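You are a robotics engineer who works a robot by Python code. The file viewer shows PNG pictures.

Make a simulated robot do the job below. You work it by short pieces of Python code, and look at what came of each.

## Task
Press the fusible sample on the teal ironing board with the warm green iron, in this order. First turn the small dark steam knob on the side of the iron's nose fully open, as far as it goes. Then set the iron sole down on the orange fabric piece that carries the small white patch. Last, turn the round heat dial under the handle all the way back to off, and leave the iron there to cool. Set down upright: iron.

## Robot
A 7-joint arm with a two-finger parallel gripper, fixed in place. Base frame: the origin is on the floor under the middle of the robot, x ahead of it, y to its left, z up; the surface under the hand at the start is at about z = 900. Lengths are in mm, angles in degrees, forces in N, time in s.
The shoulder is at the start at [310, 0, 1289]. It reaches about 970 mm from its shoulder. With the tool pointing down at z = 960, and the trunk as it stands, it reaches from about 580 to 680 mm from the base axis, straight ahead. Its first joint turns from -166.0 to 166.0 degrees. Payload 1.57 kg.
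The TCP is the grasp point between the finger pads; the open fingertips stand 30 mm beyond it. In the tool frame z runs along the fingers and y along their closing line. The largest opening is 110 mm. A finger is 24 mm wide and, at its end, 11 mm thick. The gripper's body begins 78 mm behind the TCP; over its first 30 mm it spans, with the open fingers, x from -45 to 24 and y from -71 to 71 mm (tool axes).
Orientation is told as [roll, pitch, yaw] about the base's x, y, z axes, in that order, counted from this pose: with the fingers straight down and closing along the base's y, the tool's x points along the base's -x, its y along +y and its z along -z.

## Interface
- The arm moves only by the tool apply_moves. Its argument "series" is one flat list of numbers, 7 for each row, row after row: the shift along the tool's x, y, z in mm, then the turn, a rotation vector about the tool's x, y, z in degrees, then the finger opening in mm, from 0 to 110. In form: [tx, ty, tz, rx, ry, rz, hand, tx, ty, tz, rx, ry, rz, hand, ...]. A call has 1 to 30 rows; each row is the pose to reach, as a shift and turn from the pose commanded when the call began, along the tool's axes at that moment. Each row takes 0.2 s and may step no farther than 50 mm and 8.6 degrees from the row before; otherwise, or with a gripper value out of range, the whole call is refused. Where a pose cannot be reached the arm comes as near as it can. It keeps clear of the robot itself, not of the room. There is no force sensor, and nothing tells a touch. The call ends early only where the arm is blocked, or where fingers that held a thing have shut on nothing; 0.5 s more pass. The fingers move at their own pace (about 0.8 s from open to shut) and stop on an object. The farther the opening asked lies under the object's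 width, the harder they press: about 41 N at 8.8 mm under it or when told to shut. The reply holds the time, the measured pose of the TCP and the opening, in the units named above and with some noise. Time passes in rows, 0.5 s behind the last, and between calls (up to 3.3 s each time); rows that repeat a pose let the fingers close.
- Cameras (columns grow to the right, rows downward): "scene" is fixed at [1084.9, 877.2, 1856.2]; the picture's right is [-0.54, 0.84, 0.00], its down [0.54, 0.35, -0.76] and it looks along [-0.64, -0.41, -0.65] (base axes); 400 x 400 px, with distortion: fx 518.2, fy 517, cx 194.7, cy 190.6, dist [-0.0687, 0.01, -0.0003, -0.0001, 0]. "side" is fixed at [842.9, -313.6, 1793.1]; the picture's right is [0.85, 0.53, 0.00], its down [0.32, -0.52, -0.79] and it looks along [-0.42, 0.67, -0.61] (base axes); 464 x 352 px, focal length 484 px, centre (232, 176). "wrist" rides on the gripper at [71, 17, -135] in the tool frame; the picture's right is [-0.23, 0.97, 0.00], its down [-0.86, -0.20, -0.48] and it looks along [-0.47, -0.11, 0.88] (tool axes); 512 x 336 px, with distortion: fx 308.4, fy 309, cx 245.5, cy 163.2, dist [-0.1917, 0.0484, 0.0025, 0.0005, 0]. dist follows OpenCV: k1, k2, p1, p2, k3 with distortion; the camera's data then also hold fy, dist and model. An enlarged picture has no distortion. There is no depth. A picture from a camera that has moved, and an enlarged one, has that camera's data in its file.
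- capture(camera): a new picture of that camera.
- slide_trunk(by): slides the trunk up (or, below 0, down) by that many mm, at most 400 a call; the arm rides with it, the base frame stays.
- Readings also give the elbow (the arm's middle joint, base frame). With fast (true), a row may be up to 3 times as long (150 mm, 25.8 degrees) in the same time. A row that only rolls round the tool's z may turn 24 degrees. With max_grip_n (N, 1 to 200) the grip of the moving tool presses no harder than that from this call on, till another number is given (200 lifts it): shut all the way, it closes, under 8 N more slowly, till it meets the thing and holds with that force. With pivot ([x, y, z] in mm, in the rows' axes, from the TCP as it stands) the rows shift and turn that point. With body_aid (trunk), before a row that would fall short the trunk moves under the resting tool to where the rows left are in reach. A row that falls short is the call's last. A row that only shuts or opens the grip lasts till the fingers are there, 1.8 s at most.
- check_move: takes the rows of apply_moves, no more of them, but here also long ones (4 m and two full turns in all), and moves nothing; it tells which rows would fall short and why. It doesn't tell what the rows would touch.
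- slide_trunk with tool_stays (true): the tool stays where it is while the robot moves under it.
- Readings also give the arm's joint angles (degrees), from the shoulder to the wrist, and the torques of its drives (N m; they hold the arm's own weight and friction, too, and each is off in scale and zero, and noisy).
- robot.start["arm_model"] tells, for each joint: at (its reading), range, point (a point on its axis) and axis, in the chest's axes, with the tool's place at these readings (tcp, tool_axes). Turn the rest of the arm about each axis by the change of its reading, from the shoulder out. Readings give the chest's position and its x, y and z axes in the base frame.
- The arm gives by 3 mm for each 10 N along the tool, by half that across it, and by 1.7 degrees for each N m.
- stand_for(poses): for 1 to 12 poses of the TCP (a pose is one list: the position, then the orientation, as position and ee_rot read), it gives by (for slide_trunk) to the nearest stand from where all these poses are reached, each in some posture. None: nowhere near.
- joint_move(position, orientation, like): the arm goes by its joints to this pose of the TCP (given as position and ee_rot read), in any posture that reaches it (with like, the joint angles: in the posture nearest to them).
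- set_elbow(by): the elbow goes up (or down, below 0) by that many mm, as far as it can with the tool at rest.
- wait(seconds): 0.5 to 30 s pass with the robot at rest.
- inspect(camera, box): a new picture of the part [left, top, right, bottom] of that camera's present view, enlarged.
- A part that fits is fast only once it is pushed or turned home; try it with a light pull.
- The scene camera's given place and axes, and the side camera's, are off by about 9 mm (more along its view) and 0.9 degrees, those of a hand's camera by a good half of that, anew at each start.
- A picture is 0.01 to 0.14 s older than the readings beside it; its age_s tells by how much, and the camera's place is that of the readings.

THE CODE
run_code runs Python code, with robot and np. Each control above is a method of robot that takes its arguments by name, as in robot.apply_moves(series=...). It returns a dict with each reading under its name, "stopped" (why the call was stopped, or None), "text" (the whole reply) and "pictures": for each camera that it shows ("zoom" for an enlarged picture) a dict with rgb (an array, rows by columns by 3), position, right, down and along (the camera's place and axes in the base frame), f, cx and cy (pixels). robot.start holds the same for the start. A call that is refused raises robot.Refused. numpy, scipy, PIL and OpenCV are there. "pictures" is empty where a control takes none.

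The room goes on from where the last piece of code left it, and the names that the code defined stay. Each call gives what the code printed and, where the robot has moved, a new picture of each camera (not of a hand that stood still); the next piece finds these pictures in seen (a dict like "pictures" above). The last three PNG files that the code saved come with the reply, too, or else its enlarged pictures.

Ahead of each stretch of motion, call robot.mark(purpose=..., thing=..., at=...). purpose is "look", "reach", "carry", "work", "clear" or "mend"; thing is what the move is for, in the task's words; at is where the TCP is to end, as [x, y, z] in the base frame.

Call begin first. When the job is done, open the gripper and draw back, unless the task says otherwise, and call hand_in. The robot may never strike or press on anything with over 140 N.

Request:
begin()

```text
The code runs in /workdir/runs/start0.
time: 0.0
position: [404.6, 565.1, 1322.9]
ee_rot: [-0.1, -0.1, -0.2]
gripper_width: 109.9
joint angles: [-114.4, 107.7, 69.0, 69.4, -100.4, -115.2, 39.4]
joint torques: [-0.57, 23.96, -6.19, -3.32, 0.04, -0.21, 0.13]
elbow: [194.4, 342.9, 1416.4]
trunk travel left (down, up): [-464.0, 146.0]
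chest position: [309.8, 0.8, 1288.8]
chest axes: [[1.0, 0.0, -0.0002], [0.0, 1.0, -0.0014], [0.0002, 0.0014, 1.0]]
at 0 s; pictures: scene, wrist, side
```

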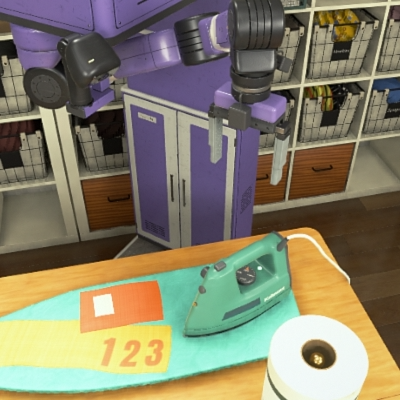

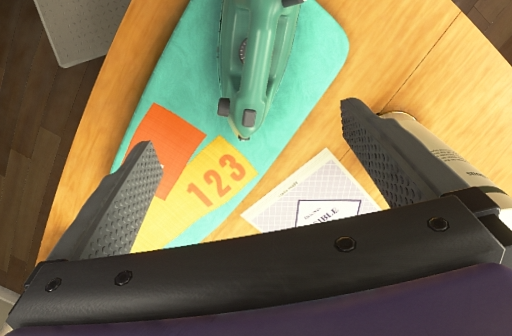

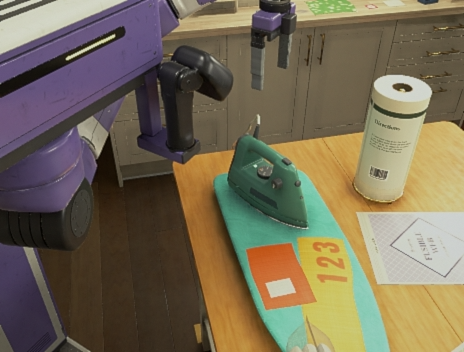

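```python
import json
print(robot.start.keys())
print(robot.start['arm_model'])
for k,v in robot.start['pictures'].items():
    print(k,{a:(b if a!='rgb' else b.shape) for a,b in v.items()})
r1=robot.inspect(camera='scene',box=[175,220,305,350])
r2=robot.inspect(camera='side',box=[215,120,325,240])
r3=robot.inspect(camera='wrist',box=[180,0,330,150])
for r in (r1,r2,r3):
    print(r['text']); print({a:(b if a!='rgb' else b.shape) for a,b in r['pictures']['zoom'].items()})
```

```text
dict_keys(['stopped', 'text', 'time', 'position', 'ee_rot', 'gripper_width', 'joint angles', 'joint torques', 'elbow', 'trunk travel left (down, up)', 'chest position', 'chest axes', 'pictures', 'arm_model'])
{'at': [-114.43, 107.67, 69.04, 69.43, -100.45, -115.17, 39.43], 'range': [[-164.0, 164.0], [-84.0, 124.0], [-147.0, 147.0], [2.0, 147.0], [-164.0, 164.0], [-115.0, 115.0], [-172.0, 172.0]], 'point': [[-0.3, -1.9, 100.8], [-0.3, -1.8, 0.8], [-45.4, 97.5, 35.7], [-116.7, 340.0, 130.1], [-66.9, 429.1, 182.6], [94.1, 561.1, 280.8], [94.1, 561.2, 210.8]], 'axis': [[0.0002, 0.0014, -1.0], [0.9104, 0.4137, 0.0008], [-0.3942, 0.867, 0.3047], [0.2085, 0.4073, -0.8892], [0.6995, 0.5733, 0.4267], [0.6344, -0.773, -0.0014], [0.0003, 0.002, -1.0]], 'slides': [False, False, False, False, False, False, False], 'tcp': [94.1, 561.5, 37.8], 'tool_axes': [[-1.0, 0.0009, -0.0003], [0.0009, 1.0, 0.002], [0.0003, 0.002, -1.0]]}
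scene {'position': array([1084.9,  877.2, 1856.2]), 'right': array([-0.5431,  0.8397,  0.    ]), 'down': array([ 0.5418,  0.3505, -0.7639]), 'along': array([-0.6415, -0.4149, -0.6453]), 'f': 518.2, 'cx': 194.7, 'cy': 190.6, 'fy': 517.0, 'dist': array([-0.0687,  0.01  , -0.0003, -0.0001,  0.    ]), 'model': 'radial', 'age_s': 0.02, 'rgb': (400, 400, 3)}
wrist {'position': array([ 333.7,  583.6, 1456.8]), 'right': array([ 2.279e-01,  9.736e-01, -7.000e-04]), 'down': array([ 0.8554, -0.1998,  0.4778]), 'along': array([ 0.4652, -0.1095, -0.8785]), 'f': 308.4, 'cx': 245.5, 'cy': 163.2, 'fy': 309.0, 'dist': array([-0.1917,  0.0484,  0.0025,  0.0005,  0.    ]), 'model': 'radial', 'age_s': 0.038, 'rgb': (336, 512, 3)}
side {'position': array([ 842.9, -313.6, 1793.1]), 'right': array([0.8492, 0.5281, 0.    ]), 'down': array([ 0.3245, -0.5218, -0.7889]), 'along': array([-0.4167,  0.6699, -0.6145]), 'f': 483.6, 'cx': 232.0, 'cy': 176.0, 'age_s': 0.025, 'rgb': (352, 464, 3)}
3.03 times; it has an f, cx and cy of its own
{'position': array([1084.9,  877.2, 1856.2]), 'right': array([-0.5431,  0.8397,  0.    ]), 'down': array([ 0.5418,  0.3505, -0.7639]), 'along': array([-0.6415, -0.4149, -0.6453]), 'f': 1571.6, 'cx': 61.0, 'cy': -89.5, 'age_s': 0.02, 'rgb': (400, 400, 3)}
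2.93 times; it has an f, cx and cy of its own
{'position': array([ 842.9, -313.6, 1793.1]), 'right': array([0.8492, 0.5281, 0.    ]), 'down': array([ 0.3245, -0.5218, -0.7889]), 'along': array([-0.4167,  0.6699, -0.6145]), 'f': 1418.4, 'cx': 120.5, 'cy': 164.3, 'age_s': 0.025, 'rgb': (352, 464, 3)}
2.04 times; it has an f, cx and cy of its own
{'position': array([ 333.7,  583.6, 1456.8]), 'right': array([ 2.279e-01,  9.736e-01, -7.000e-04]), 'down': array([ 0.8554, -0.1998,  0.4778]), 'along': array([ 0.4652, -0.1095, -0.8785]), 'f': 629.8, 'cx': 234.7, 'cy': 359.6, 'age_s': 0.038, 'rgb': (333, 512, 3)}
at 0 s; pictures: 002_zoom.png, 003_zoom.png, 004_zoom.png
```

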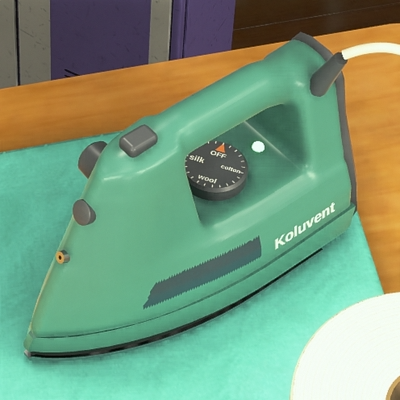

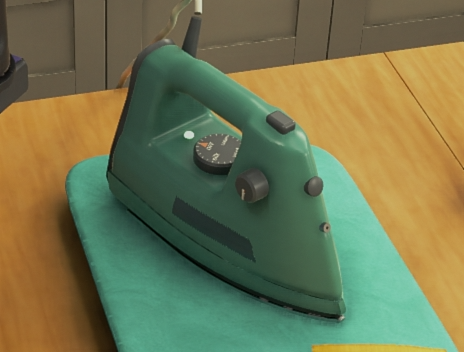

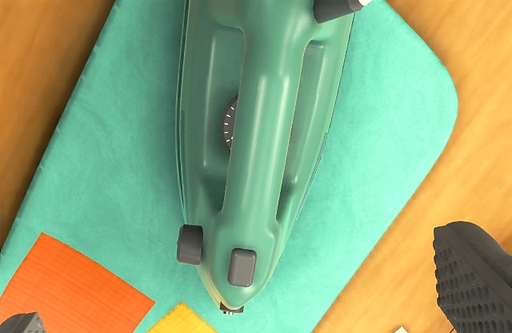

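```python
r1=robot.inspect(camera='scene',box=[222,250,277,305])
r2=robot.inspect(camera='side',box=[245,150,300,200])
r3=robot.inspect(camera='wrist',box=[205,85,270,145])
Z0={'scene':r1['pictures']['zoom'],'side':r2['pictures']['zoom'],'wrist':r3['pictures']['zoom']}
for r in (r1,r2,r3):
    print(r['text']); print({a:(b if a!='rgb' else b.shape) for a,b in r['pictures']['zoom'].items()})
```

```text
7.19 times; it has an f, cx and cy of its own
{'position': array([1084.9,  877.2, 1856.2]), 'right': array([-0.5431,  0.8397,  0.    ]), 'down': array([ 0.5418,  0.3505, -0.7639]), 'along': array([-0.6415, -0.4149, -0.6453]), 'f': 3726.5, 'cx': -196.0, 'cy': -429.0, 'age_s': 0.02, 'rgb': (400, 400, 3)}
7.04 times; it has an f, cx and cy of its own
{'position': array([ 842.9, -313.6, 1793.1]), 'right': array([0.8492, 0.5281, 0.    ]), 'down': array([ 0.3245, -0.5218, -0.7889]), 'along': array([-0.4167,  0.6699, -0.6145]), 'f': 3404.2, 'cx': -53.1, 'cy': 183.0, 'age_s': 0.025, 'rgb': (352, 464, 3)}
5.43 times; it has an f, cx and cy of its own
{'position': array([ 333.7,  583.6, 1456.8]), 'right': array([ 2.279e-01,  9.736e-01, -7.000e-04]), 'down': array([ 0.8554, -0.1998,  0.4778]), 'along': array([ 0.4652, -0.1095, -0.8785]), 'f': 1675.8, 'cx': 300.3, 'cy': 431.5, 'age_s': 0.038, 'rgb': (333, 512, 3)}
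at 0 s; pictures: 005_zoom.png, 006_zoom.png, 007_zoom.png
```

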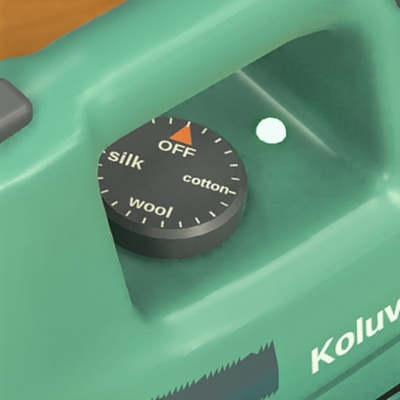

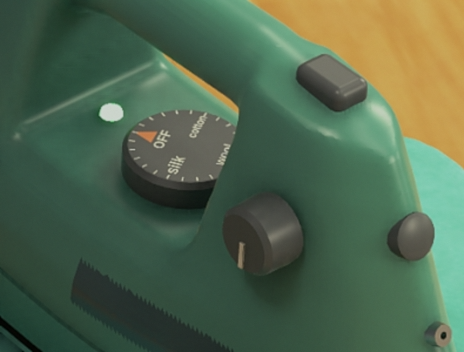

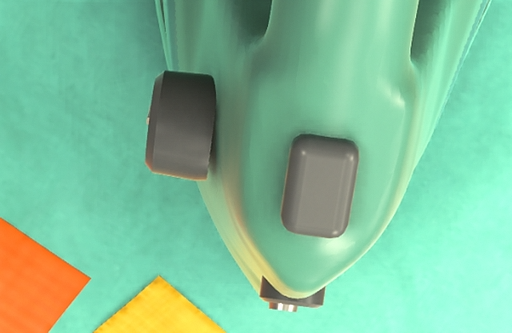

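```python
from PIL import Image, ImageDraw
import cv2
from scipy.spatial.transform import Rotation as Rot
from scipy.optimize import least_squares
np.set_printoptions(precision=2,suppress=True,linewidth=160)
def zoom(cam,box):
    return robot.inspect(camera=cam,box=box)['pictures']['zoom']
def save(p,name,s=2,grid=50):
    im=Image.fromarray(p['rgb']).resize((p['rgb'].shape[1]*s,p['rgb'].shape[0]*s),Image.BICUBIC)
    im.save(name)
F0={'scene':zoom('scene',[70,270,190,390]),'side':zoom('side',[235,225,365,325]),'wrist':zoom('wrist',[115,90,285,210])}
for k in F0: save(F0[k],k+'_f.png')
```

```text
at 0 s; pictures: scene_f.png, side_f.png, wrist_f.png
```

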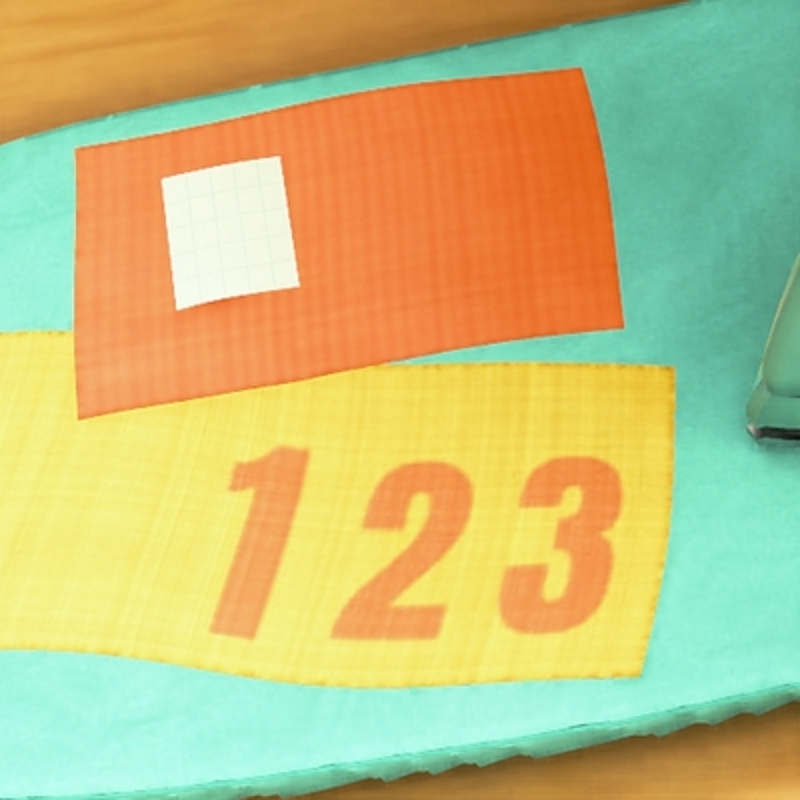

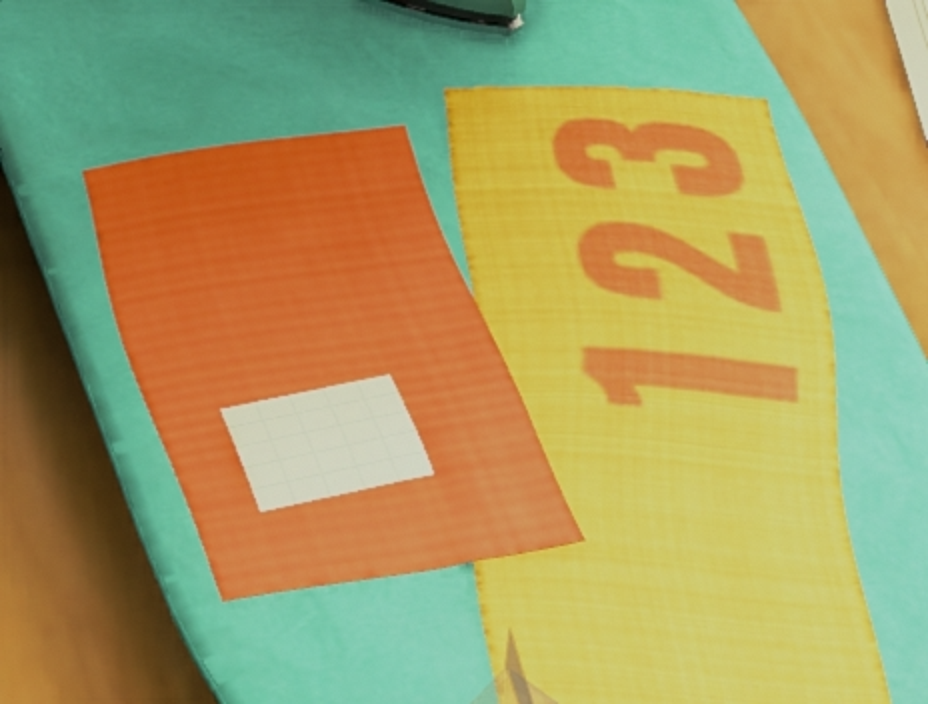

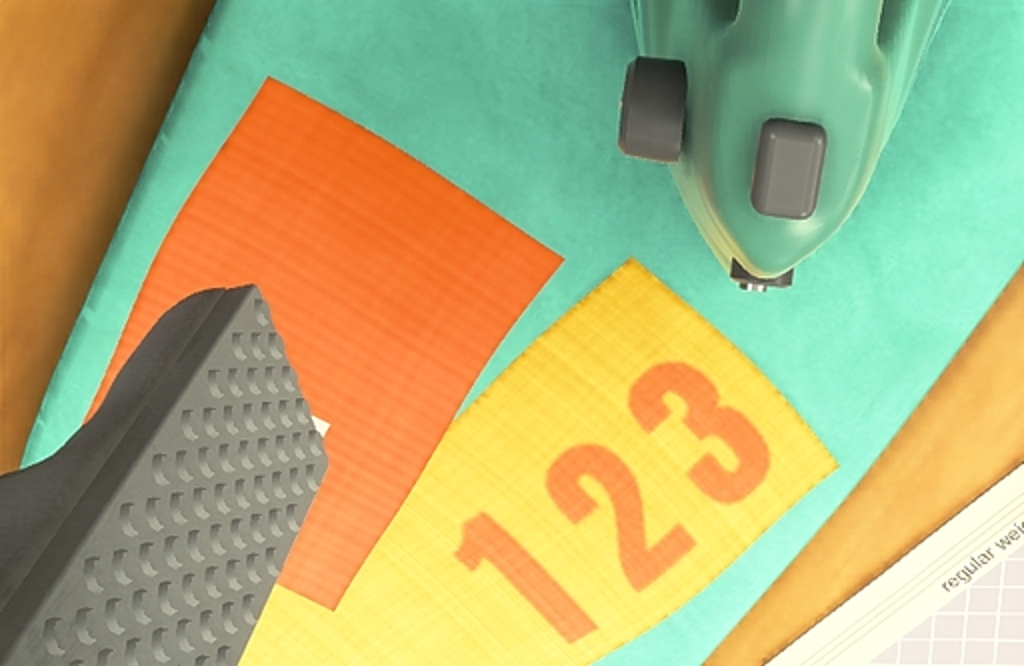

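```python
G0={'scene':zoom('scene',[195,80,305,190]),'side':zoom('side',[225,0,325,100]),'wrist':zoom('wrist',[0,0,512,336])}
for k in G0: save(G0[k],k+'_g.png')
```

```text
at 0 s; pictures: scene_g.png, side_g.png, wrist_g.png
```

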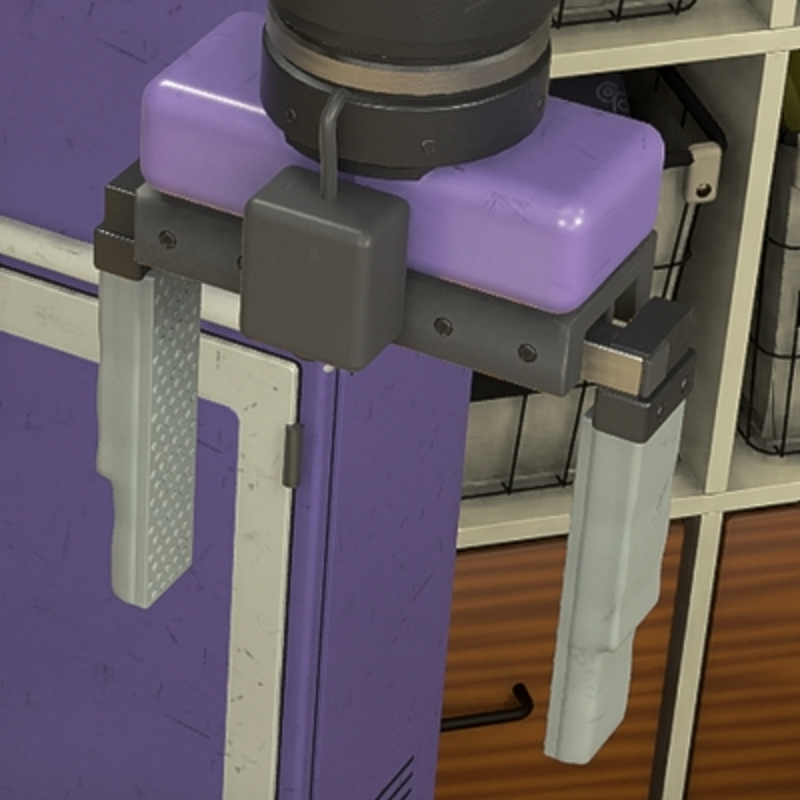

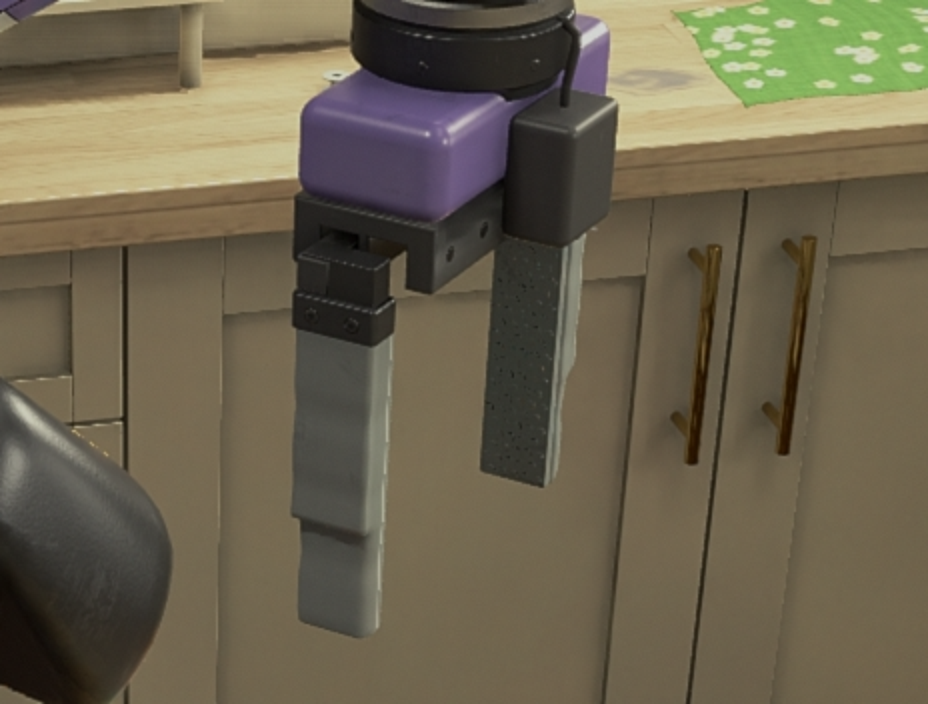

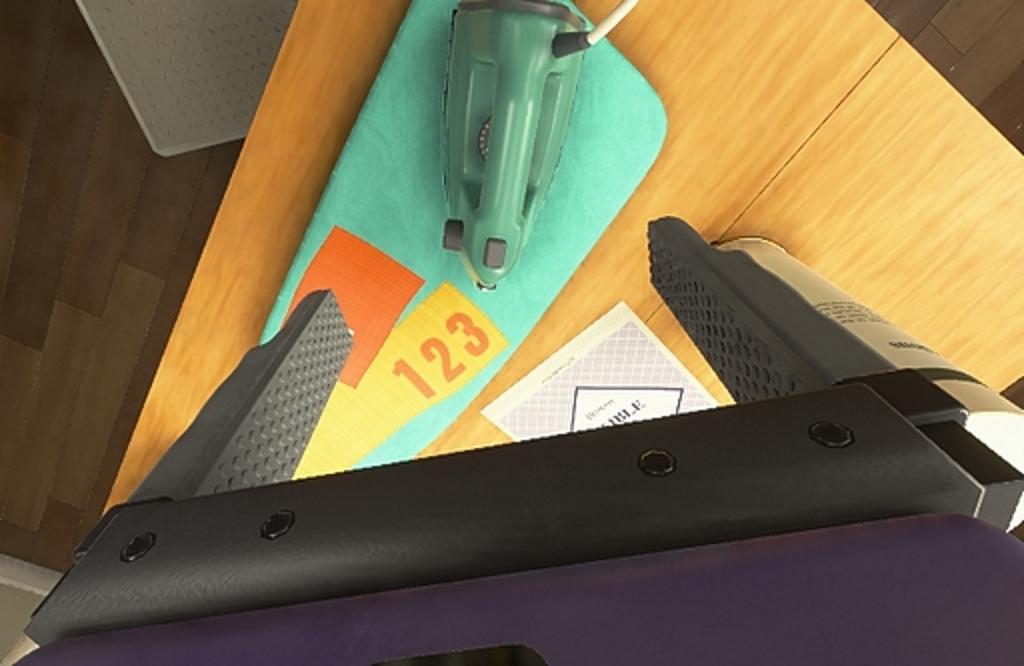

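```python
I0={'scene':zoom('scene',[178,222,298,342]),'side':zoom('side',[220,125,320,235]),'wrist':zoom('wrist',[190,0,320,145])}
for k in I0: save(I0[k],k+'_i.png',3)
```

```text
at 0 s; pictures: scene_i.png, side_i.png, wrist_i.png
```

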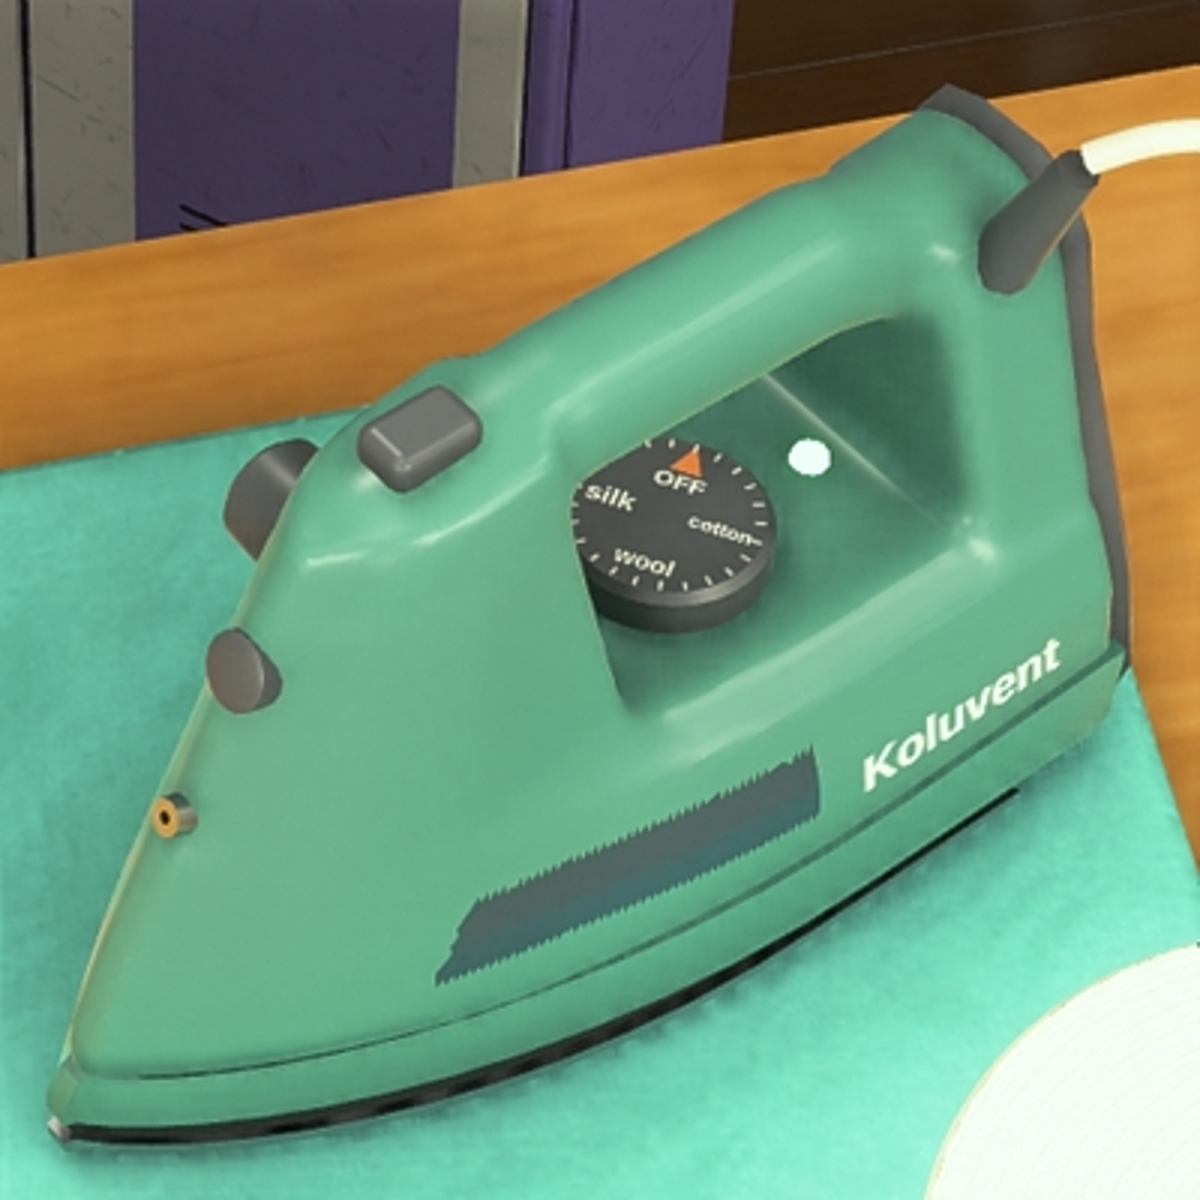

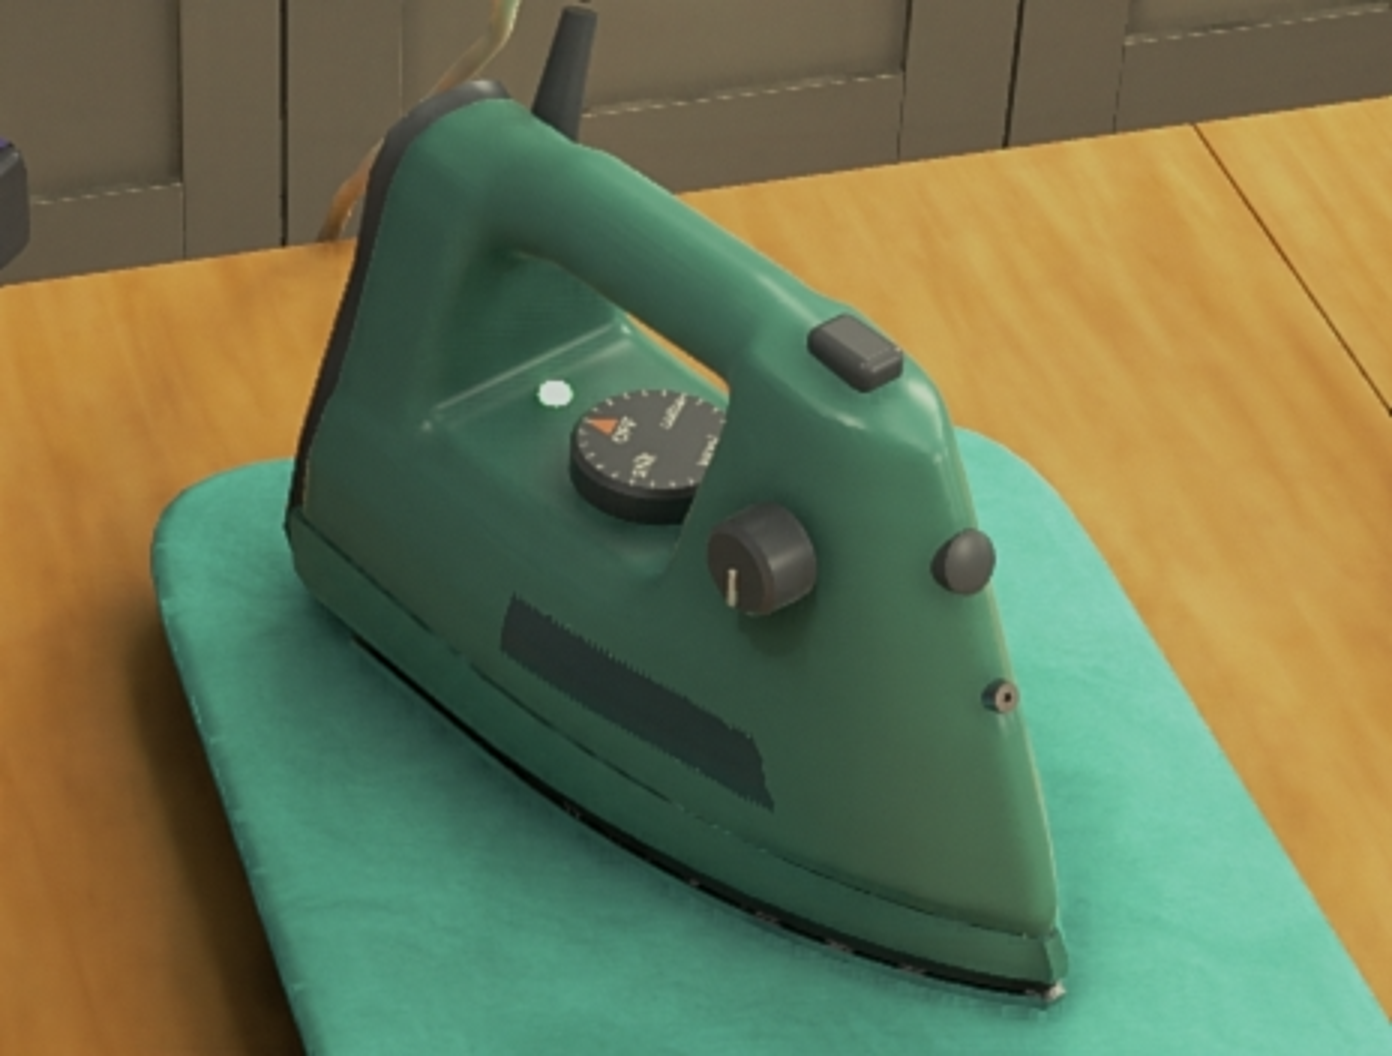

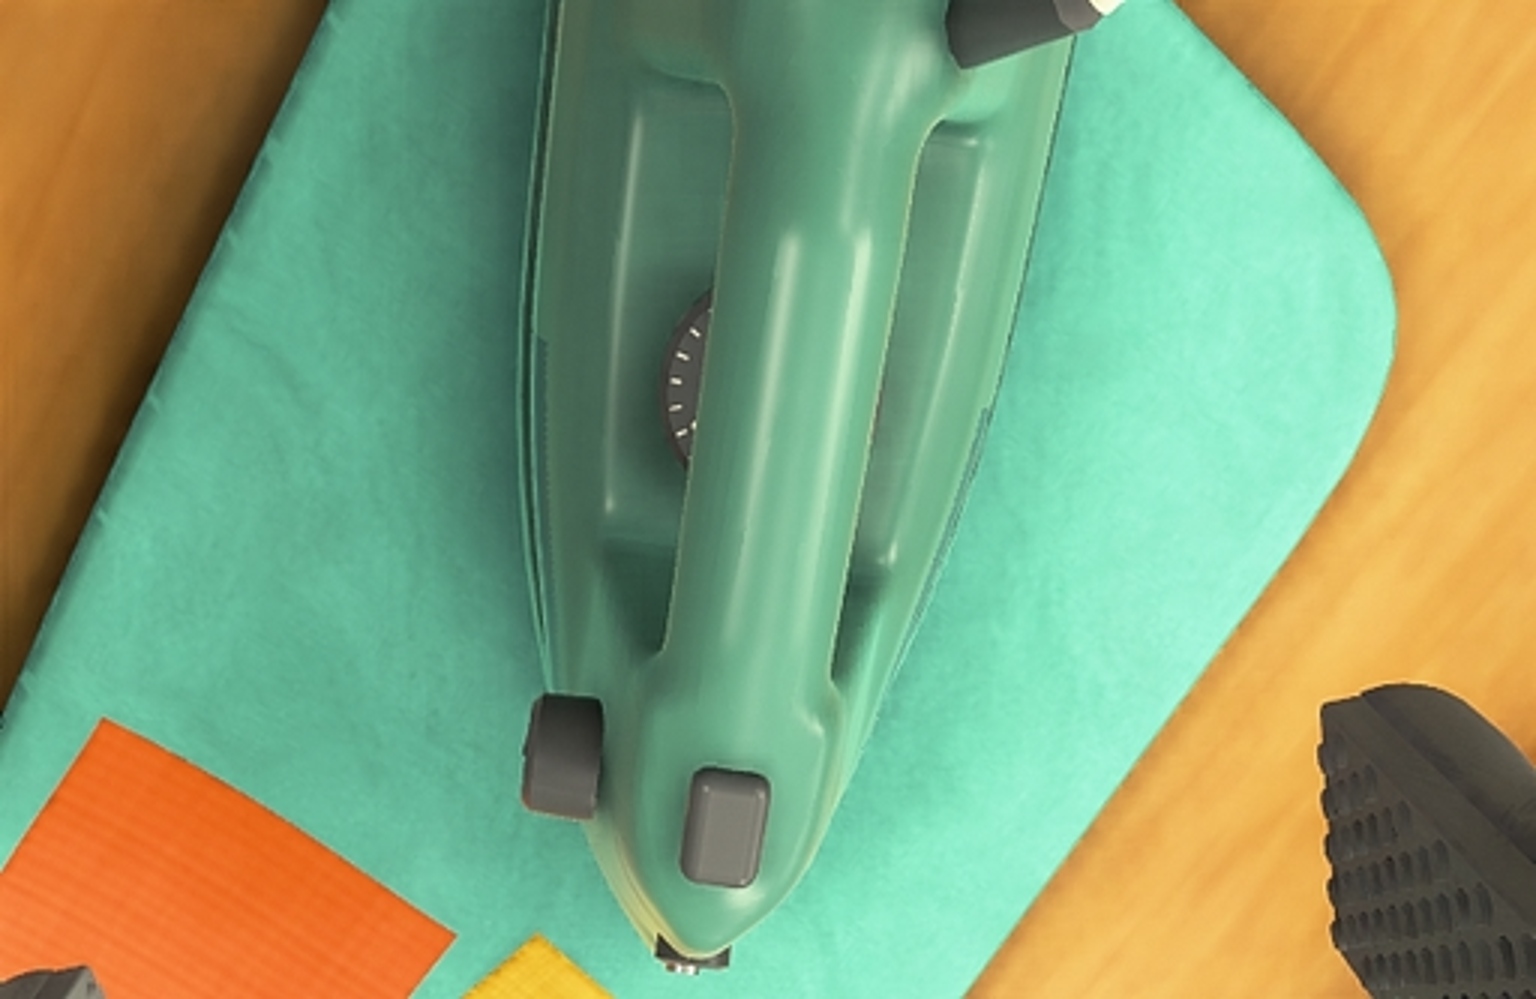

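```python
R0=np.diag([-1.,1,-1])
def Rtool(rot): return Rot.from_euler('xyz',rot,degrees=True).as_matrix()@R0
def rpy(R): return Rot.from_matrix(R@R0.T).as_euler('xyz',degrees=True)
corr={'scene':np.zeros(6),'side':np.zeros(6),'wrist':np.zeros(6)}
def campose(p,cam,c=None):
    c=corr[cam] if c is None else c
    R=np.array([p['right'],p['down'],p['along']]).T
    u,_,vt=np.linalg.svd(R); R=u@vt
    return np.array(p['position'])+R@c[:3], R@Rot.from_rotvec(np.radians(c[3:])).as_matrix()
def proj(p,cam,X,s=1,c=None):
    C,R=campose(p,cam,c); q=(np.asarray(X,float)-C)@R
    return np.stack([p['f']*q[...,0]/q[...,2]+p['cx'],p['f']*q[...,1]/q[...,2]+p['cy']],-1)*s
def ray(p,cam,uv,s=1):
    C,R=campose(p,cam); d=R@np.array([(uv[0]/s-p['cx'])/p['f'],(uv[1]/s-p['cy'])/p['f'],1]); return C,d/np.linalg.norm(d)
def tri(rs):
    A=sum(np.eye(3)-np.outer(d,d) for C,d in rs); b=sum((np.eye(3)-np.outer(d,d))@C for C,d in rs)
    X=np.linalg.solve(A,b); return X,[round(float(np.linalg.norm(np.cross(X-C,d))),2) for C,d in rs]
def onplane(r,P,n=(0,0,1)):
    C,d=r; n=np.array(n,float); return C+d*((np.array(P)-C)@n)/(d@n)
obs=[]
def add(name,S,s,**kw):
    for cam,uv in kw.items(): obs.append((name,cam,S[cam],s,np.array(uv,float)))
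add('oA',F0,2,scene=(582,68),side=(84,171),wrist=(269,77))
add('oB',F0,2,scene=(624,328),side=(405,126),wrist=(565,259))
add('oC',F0,2,scene=(79,419),side=(585,541),wrist=(334,610))
add('oD',F0,2,scene=(76,149),side=(222,601))
add('p1',F0,2,scene=(280,156),side=(220,409))
add('p2',F0,2,scene=(299,287),side=(390,374),wrist=(330,424))
add('p3',F0,2,scene=(177,310),side=(434,474))
add('p4',F0,2,scene=(162,179),side=(261,512))
add('y1',F0,2,scene=(675,367),side=(445,89),wrist=(632,258))
add('y2',F0,2,scene=(641,677),side=(768,99),wrist=(839,466))
add('1a',F0,2,scene=(210,632),side=(796,402),wrist=(570,644))
add('1b',F0,2,scene=(254,639),side=(797,368),wrist=(597,626))
add('2a',F0,2,scene=(331,638),side=(780,311),wrist=(638,592))
add('2b',F0,2,scene=(438,639),side=(765,236),wrist=(695,543))
add('led',Z0,1,scene=(271,131),side=(111,112))
add('tri',Z0,1,scene=(187,122),side=(134,133))
add('btn',I0,3,scene=(421,426),side=(855,342),wrist=(726,828))
add('noz',I0,3,scene=(164,818),side=(1007,697))
add('tip',I0,3,scene=(57,1128),side=(1055,992))
add('cord',I0,3,scene=(1083,166),side=(582,9))
add('kmark',I0,3,side=(732,587))
add('kmark',Z0,1,wrist=(148,121))
P0=np.array(robot.start['position']); Rs=Rtool(robot.start['ee_rot'])
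known={n:P0+Rs@np.array(v) for n,v in dict(fa=(-12,-55,30),fb=(12,-55,30),fc=(-12,55,30),fd=(12,55,30)).items()}
add('fa',G0,2,scene=(146,607)); add('fb',G0,2,scene=(192,566)); add('fc',G0,2,scene=(545,753),side=(546,487)); add('fd',G0,2,side=(481,470))
add('fb',F0,2,wrist=(254,284)); add('fa',F0,2,wrist=(328,462)); add('fd',I0,3,wrist=(1322,705)); add('fc',I0,3,wrist=(1335,945))
def bundle(verbose=True):
    names=sorted({o[0] for o in obs}-set(known))
    X0=[tri([ray(o[2],o[1],o[4],o[3]) for o in obs if o[0]==n])[0] for n in names]
    cams=['scene','side','wrist']
    def res(x,raw=False):
        cc={c:x[6*i:6*i+6] for i,c in enumerate(cams)}
        Xs=dict(zip(names,x[18:].reshape(-1,3))); Xs.update(known)
        r=[]
        for n,cam,p,s,uv in obs:
            d=np.linalg.norm(Xs[n]-p['position'])
            e=(proj(p,cam,Xs[n],s,cc[cam])-uv)/s/p['f']*d
            r+=list(e/(1 if raw else (0.8 if n in known else 0.4)))
        if raw: return np.array(r).reshape(-1,2)
        for c in cams:
            k=0.6 if c=='wrist' else 1
            r+=list(cc[c]/(k*np.array([5,5,9,.55,.55,.55])))
        return np.array(r)
    x0=np.concatenate([corr[c] for c in cams]+X0)
    sol=least_squares(res,x0,loss='soft_l1',f_scale=2)
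    for i,c in enumerate(cams): corr[c]=sol.x[6*i:6*i+6]
    Xs=dict(zip(names,sol.x[18:].reshape(-1,3)))
    cov=np.linalg.inv(sol.jac.T@sol.jac); sd=np.sqrt(np.diag(cov))[18:].reshape(-1,3)
    rr=res(sol.x,True)
    print(corr)
    if verbose:
        for i,n in enumerate(names+list(known)):
            print(n,Xs.get(n,known.get(n)),sd[i] if i<len(names) else '',[ (o[1],np.round(e,1).tolist()) for o,e in zip(obs,rr) if o[0]==n])
    return Xs
X=bundle()
```

```text
{'scene': array([7.41, 0.64, 6.52, 0.79, 0.58, 0.78]), 'side': array([-3.67,  1.95,  8.96, -0.51,  0.51,  0.25]), 'wrist': array([-3.67,  0.59,  1.85,  0.11,  0.33, -0.36])}
1a [695.52 418.32 933.13] [2.02 1.84 2.31] [('scene', [0.0, -0.1]), ('side', [0.4, -0.1]), ('wrist', [-0.2, -0.2])]
1b [690.32 431.17 932.93] [1.99 1.81 2.3 ] [('scene', [0.0, 0.1]), ('side', [-0.4, 0.1]), ('wrist', [0.2, 0.3])]
2a [677.65 450.84 933.13] [1.93 1.74 2.27] [('scene', [0.1, -0.1]), ('side', [0.3, 0.1]), ('wrist', [-0.1, -0.1])]
2b [661.08 478.39 933.2 ] [1.86 1.67 2.24] [('scene', [-0.3, -0.1]), ('side', [-0.5, 0.1]), ('wrist', [0.6, 0.2])]
btn [ 464.94  555.19 1093.44] [0.89 0.83 1.26] [('scene', [0.3, 0.1]), ('side', [-0.0, -0.0]), ('wrist', [-0.3, 0.2])]
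cord [ 339.52  640.05 1104.12] [1.01 0.89 1.37] [('scene', [-0.2, 0.3]), ('side', [-0.2, -0.3])]
kmark [ 456.46  512.45 1040.44] [1.09 1.05 1.56] [('side', [0.5, -0.1]), ('wrist', [-0.3, -0.3])]
led [ 359.85  595.53 1009.29] [1.24 1.07 1.82] [('scene', [0.2, -0.3]), ('side', [0.2, 0.3])]
noz [ 524.95  531.89 1020.11] [1.25 1.16 1.71] [('scene', [0.1, -0.2]), ('side', [0.2, 0.2])]
oA [454.01 385.96 933.38] [1.55 1.61 2.16] [('scene', [-0.1, -0.1]), ('side', [-0.0, -0.0]), ('wrist', [0.2, -0.1])]
oB [537.51 461.94 932.95] [1.56 1.5  2.13] [('scene', [0.1, 0.1]), ('side', [0.1, -0.0]), ('wrist', [-0.2, 0.0])]
oC [659.54 333.7  933.77] [2.01 2.   2.34] [('scene', [-0.1, 0.4]), ('side', [-0.2, -0.3]), ('wrist', [-0.1, 0.1])]
oD [575.77 257.69 932.72] [1.94 2.18 2.38] [('scene', [0.0, -0.0]), ('side', [0.0, 0.0])]
p1 [541.43 320.35 933.64] [1.77 1.92 2.29] [('scene', [0.0, -0.0]), ('side', [0.0, 0.0])]
p2 [581.11 360.78 933.66] [1.77 1.81 2.23] [('scene', [0.1, -0.2]), ('side', [0.1, 0.2]), ('wrist', [0.1, 0.0])]
p3 [609.92 332.45 933.77] [1.89 1.96 2.29] [('scene', [0.0, -0.0]), ('side', [0.0, 0.0])]
p4 [570.67 292.14 933.43] [1.87 2.05 2.33] [('scene', [-0.1, 0.1]), ('side', [-0.1, -0.1])]
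tip [551.45 521.53 939.04] [1.54 1.42 2.14] [('scene', [0.1, -0.1]), ('side', [0.1, 0.1])]
tri [ 379.56  576.41 1020.18] [1.17 1.03 1.73] [('scene', [-0.0, 0.1]), ('side', [-0.0, -0.1])]
y1 [541.84 484.82 933.49] [1.54 1.46 2.13] [('scene', [-0.1, 0.1]), ('side', [0.1, -0.1]), ('wrist', [-0.1, -0.2])]
y2 [639.34 538.16 933.78] [1.75 1.55 2.2 ] [('scene', [-0.1, -0.0]), ('side', [-0.1, 0.0]), ('wrist', [0.2, 0.0])]
fa [ 416.46  510.01 1293.02]  [('scene', [-0.0, 0.6]), ('wrist', [0.7, 0.6])]
fb [ 392.46  510.09 1292.98]  [('scene', [0.4, -1.0]), ('wrist', [0.5, -0.5])]
fc [ 416.84  620.01 1292.83]  [('scene', [-0.5, 0.3]), ('side', [-0.4, -0.0]), ('wrist', [-0.0, 0.9])]
fd [ 392.84  620.09 1292.78]  [('side', [-0.7, -0.1]), ('wrist', [-0.6, -0.4])]
at 0 s; pictures: none, as the robot has not moved
```

```python
a=np.arctan2(*(X['tip']-X['led'])[1::-1]); print(np.degrees(a))
def Rz(d): return Rot.from_euler('z',d,degrees=True).as_matrix()
RI=Rz(np.degrees(a)); OI=np.array([X['tip'][0],X['tip'][1],933.0])
def toI(P): return (np.asarray(P)-OI)@RI
def frI(p): return OI+np.asarray(p,float)@RI.T
for n in ['btn','cord','kmark','led','noz','tri','oA','oB','oC','oD']: print(n,toI(X[n]))
def rect(p,cam,O,e1,e2,r1,r2,k=10,step=10,grid=True):
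    a=np.arange(r1[0],r1[1],1/k); b=np.arange(r2[1],r2[0],-1/k)
    A,B=np.meshgrid(a,b); P=np.array(O)+A[...,None]*np.array(e1)+B[...,None]*np.array(e2)
    uv=(proj(p,cam,P)-0.5).astype(np.float32)
    im=Image.fromarray(cv2.remap(p['rgb'],uv[...,0],uv[...,1],cv2.INTER_CUBIC))
    d=ImageDraw.Draw(im,'RGBA')
    if grid:
        for x in np.arange(np.ceil(r1[0]/step)*step,r1[1],step):
            d.line([((x-r1[0])*k,0),((x-r1[0])*k,im.size[1])],fill=(255,255,0,90)); d.text(((x-r1[0])*k+2,2),'%d'%x,fill=(255,255,255,255))
        for y in np.arange(np.ceil(r2[0]/step)*step,r2[1],step):
            d.line([(0,(r2[1]-y)*k),(im.size[0],(r2[1]-y)*k)],fill=(255,255,0,90)); d.text((2,(r2[1]-y)*k+2),'%d'%y,fill=(255,255,255,255))
    return im
def hcat(ims):
    o=Image.new('RGB',(sum(i.size[0] for i in ims),max(i.size[1] for i in ims))); x=0
    for i in ims: o.paste(i,(x,0)); x+=i.size[0]
    return o
U,V,W=RI.T
hcat([rect(Z0[c],c,frI([0,0,87.2]),U,V,(-200,-130),(-35,35)) for c in ('scene','side')]).save('dial.png')
hcat([rect(Z0['side'],'side',frI([0,-42.6,0]),U,W,(-115,-55),(80,140)),rect(Z0['wrist'],'wrist',frI([0,0,115]),U,V,(-115,-55),(-60,0))]).save('knob.png')
hcat([rect(I0[c],c,frI([0,0,0]),U,W,(-290,10),(-10,200),k=3,step=20) for c in ('scene','side')]).save('mid.png')
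```

```text
-21.11746475319034
btn [-92.84   0.23 160.44]
cord [-240.4    34.21  171.12]
kmark [-85.35 -42.69 107.44]
led [-205.4     0.     76.29]
noz [-28.46   0.12  87.11]
tri [-180.12  -10.74   87.18]
oA [ -42.05 -161.57    0.38]
oB [  8.47 -60.61  -0.05]
oC [ 168.49 -136.28    0.77]
oD [ 117.74 -237.36   -0.28]
at 0 s; pictures: dial.png, knob.png, mid.png
```

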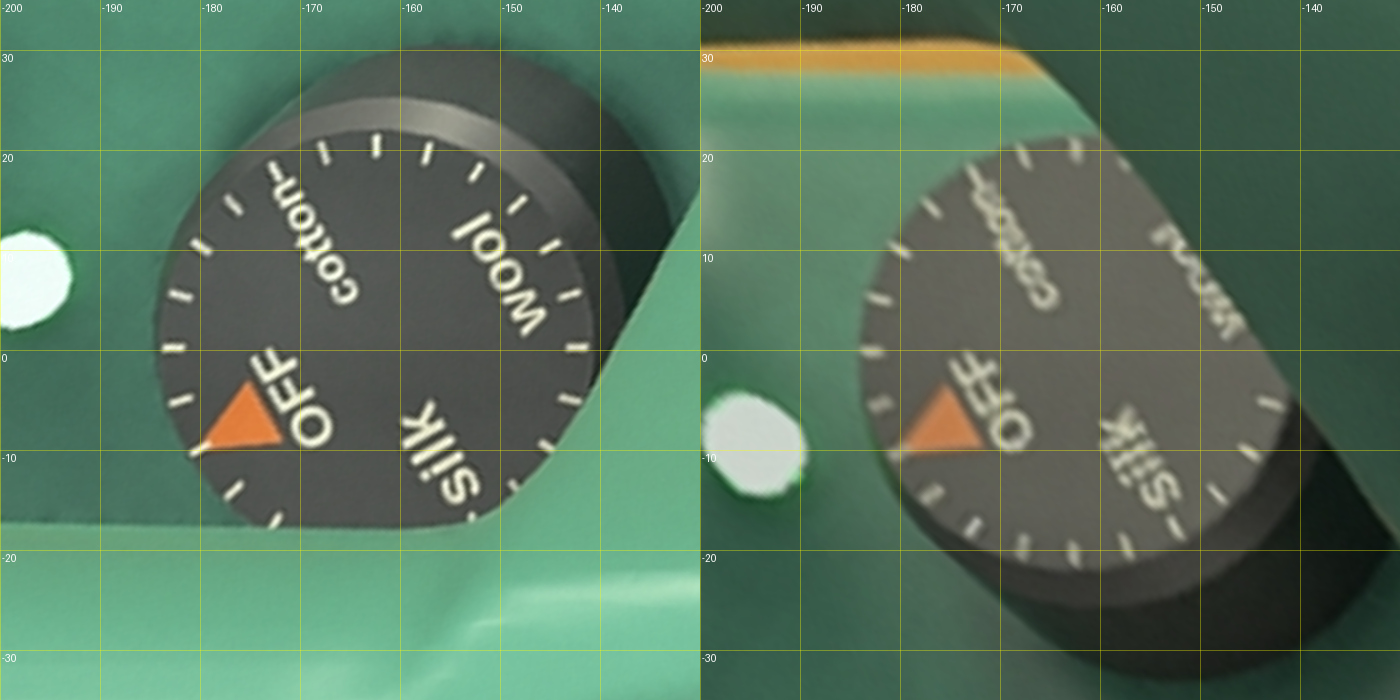

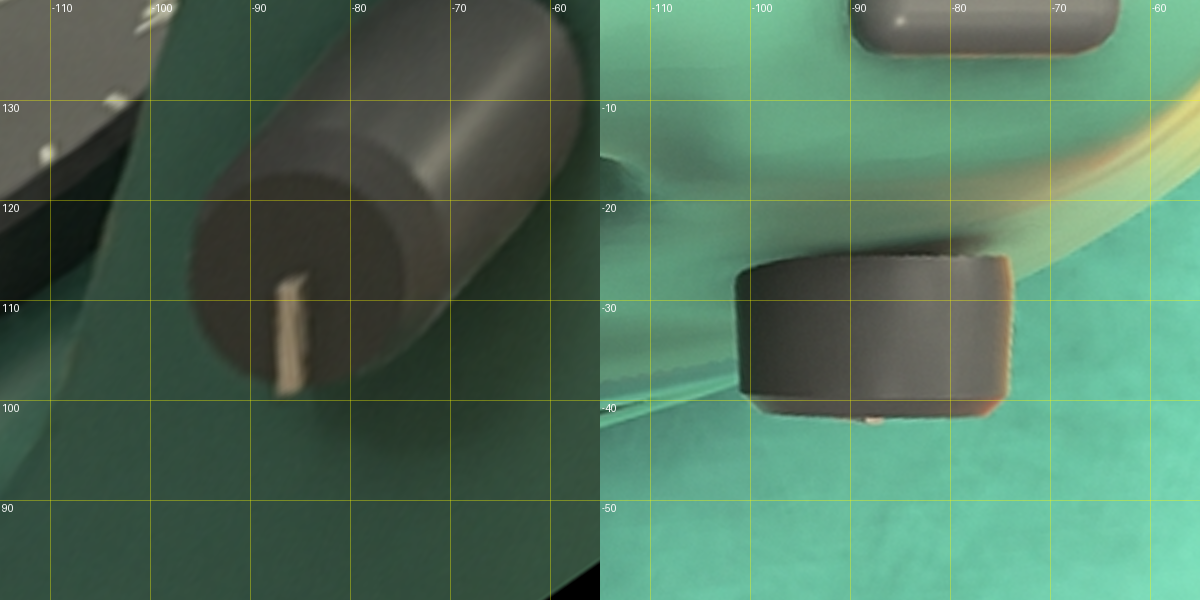

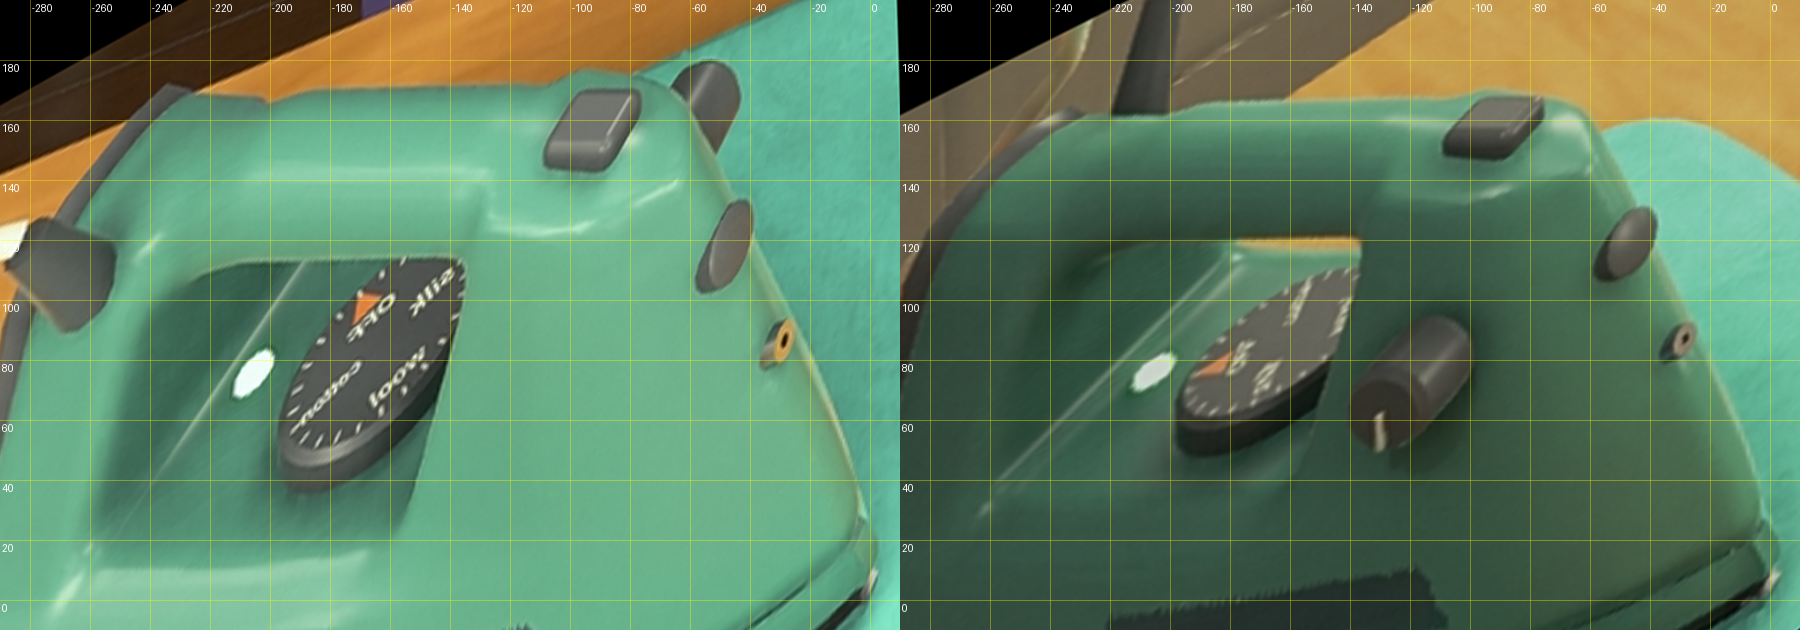

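```python
A0={'scene':zoom('scene',[0,0,400,400]),'side':zoom('side',[0,0,464,352])}
for k in A0: save(A0[k],k+'_a.png',3)
save(zoom('side',[260,290,360,352]),'thing.png',2)
am=robot.start['arm_model']
q0=np.array(am['at']); lim=np.array(am['range']); pts=np.array(am['point']); axs=np.array(am['axis']); axs/=np.linalg.norm(axs,axis=1)[:,None]
ch0=np.array(robot.start['chest position']); chR=np.array(robot.start['chest axes']).T
def fk(q,ch=None,all=False):
    ch=ch0 if ch is None else np.array(ch)
    R=np.eye(3); t=np.zeros(3); P=[]
    for i in range(7):
        P.append(R@pts[i]+t)
        Ri=Rot.from_rotvec(axs[i]*np.radians(q[i]-q0[i])).as_matrix()
        t=t+R@(pts[i]-Ri@pts[i]); R=R@Ri
    p=ch+chR@(R@np.array(am['tcp'])+t); Rt=chR@R@np.array(am['tool_axes']).T
    if all: return p,Rt,ch+np.array(P)@chR.T
    return p,Rt
def ik(p,R,qs,ch=None,w=0.002):
    def res(q):
        pp,RR=fk(q,ch)
        return np.concatenate([pp-p,200*Rot.from_matrix(RR@R.T).as_rotvec(),w*(q-qs)])
    s=least_squares(res,np.clip(qs,lim[:,0]+.01,lim[:,1]-.01),bounds=(lim[:,0],lim[:,1]),max_nfev=60)
    return s.x,np.linalg.norm(s.fun[:6])
print(fk(q0,all=True))
print(fk(np.zeros(7),all=True))
```

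```text
(array([ 403.91,  562.35, 1325.8 ]), array([[-1.,  0.,  0.],
       [ 0.,  1.,  0.],
       [-0.,  0., -1.]]), array([[ 309.52,   -0.96, 1389.6 ],
       [ 309.5 ,   -1.  , 1289.6 ],
       [ 264.41,   98.35, 1324.37],
       [ 193.13,  340.98, 1418.45],
       [ 242.94,  430.16, 1470.81],
       [ 403.96,  562.29, 1568.8 ],
       [ 403.94,  562.3 , 1498.8 ]]))
(array([309.45,  -1.01, 326.46]), array([[-1., -0.,  0.],
       [-0.,  1., -0.],
       [-0., -0., -1.]]), array([[ 309.52,   -0.96, 1389.6 ],
       [ 309.49,   -0.92, 1289.6 ],
       [ 309.5 ,   -0.98, 1175.09],
       [ 347.52,   -0.96,  907.97],
       [ 309.54,   -0.96,  799.65],
       [ 309.53,   -0.93,  569.46],
       [ 309.49,   -0.95,  499.46]]))
at 0 s; pictures: scene_a.png, side_a.png, thing.png
```

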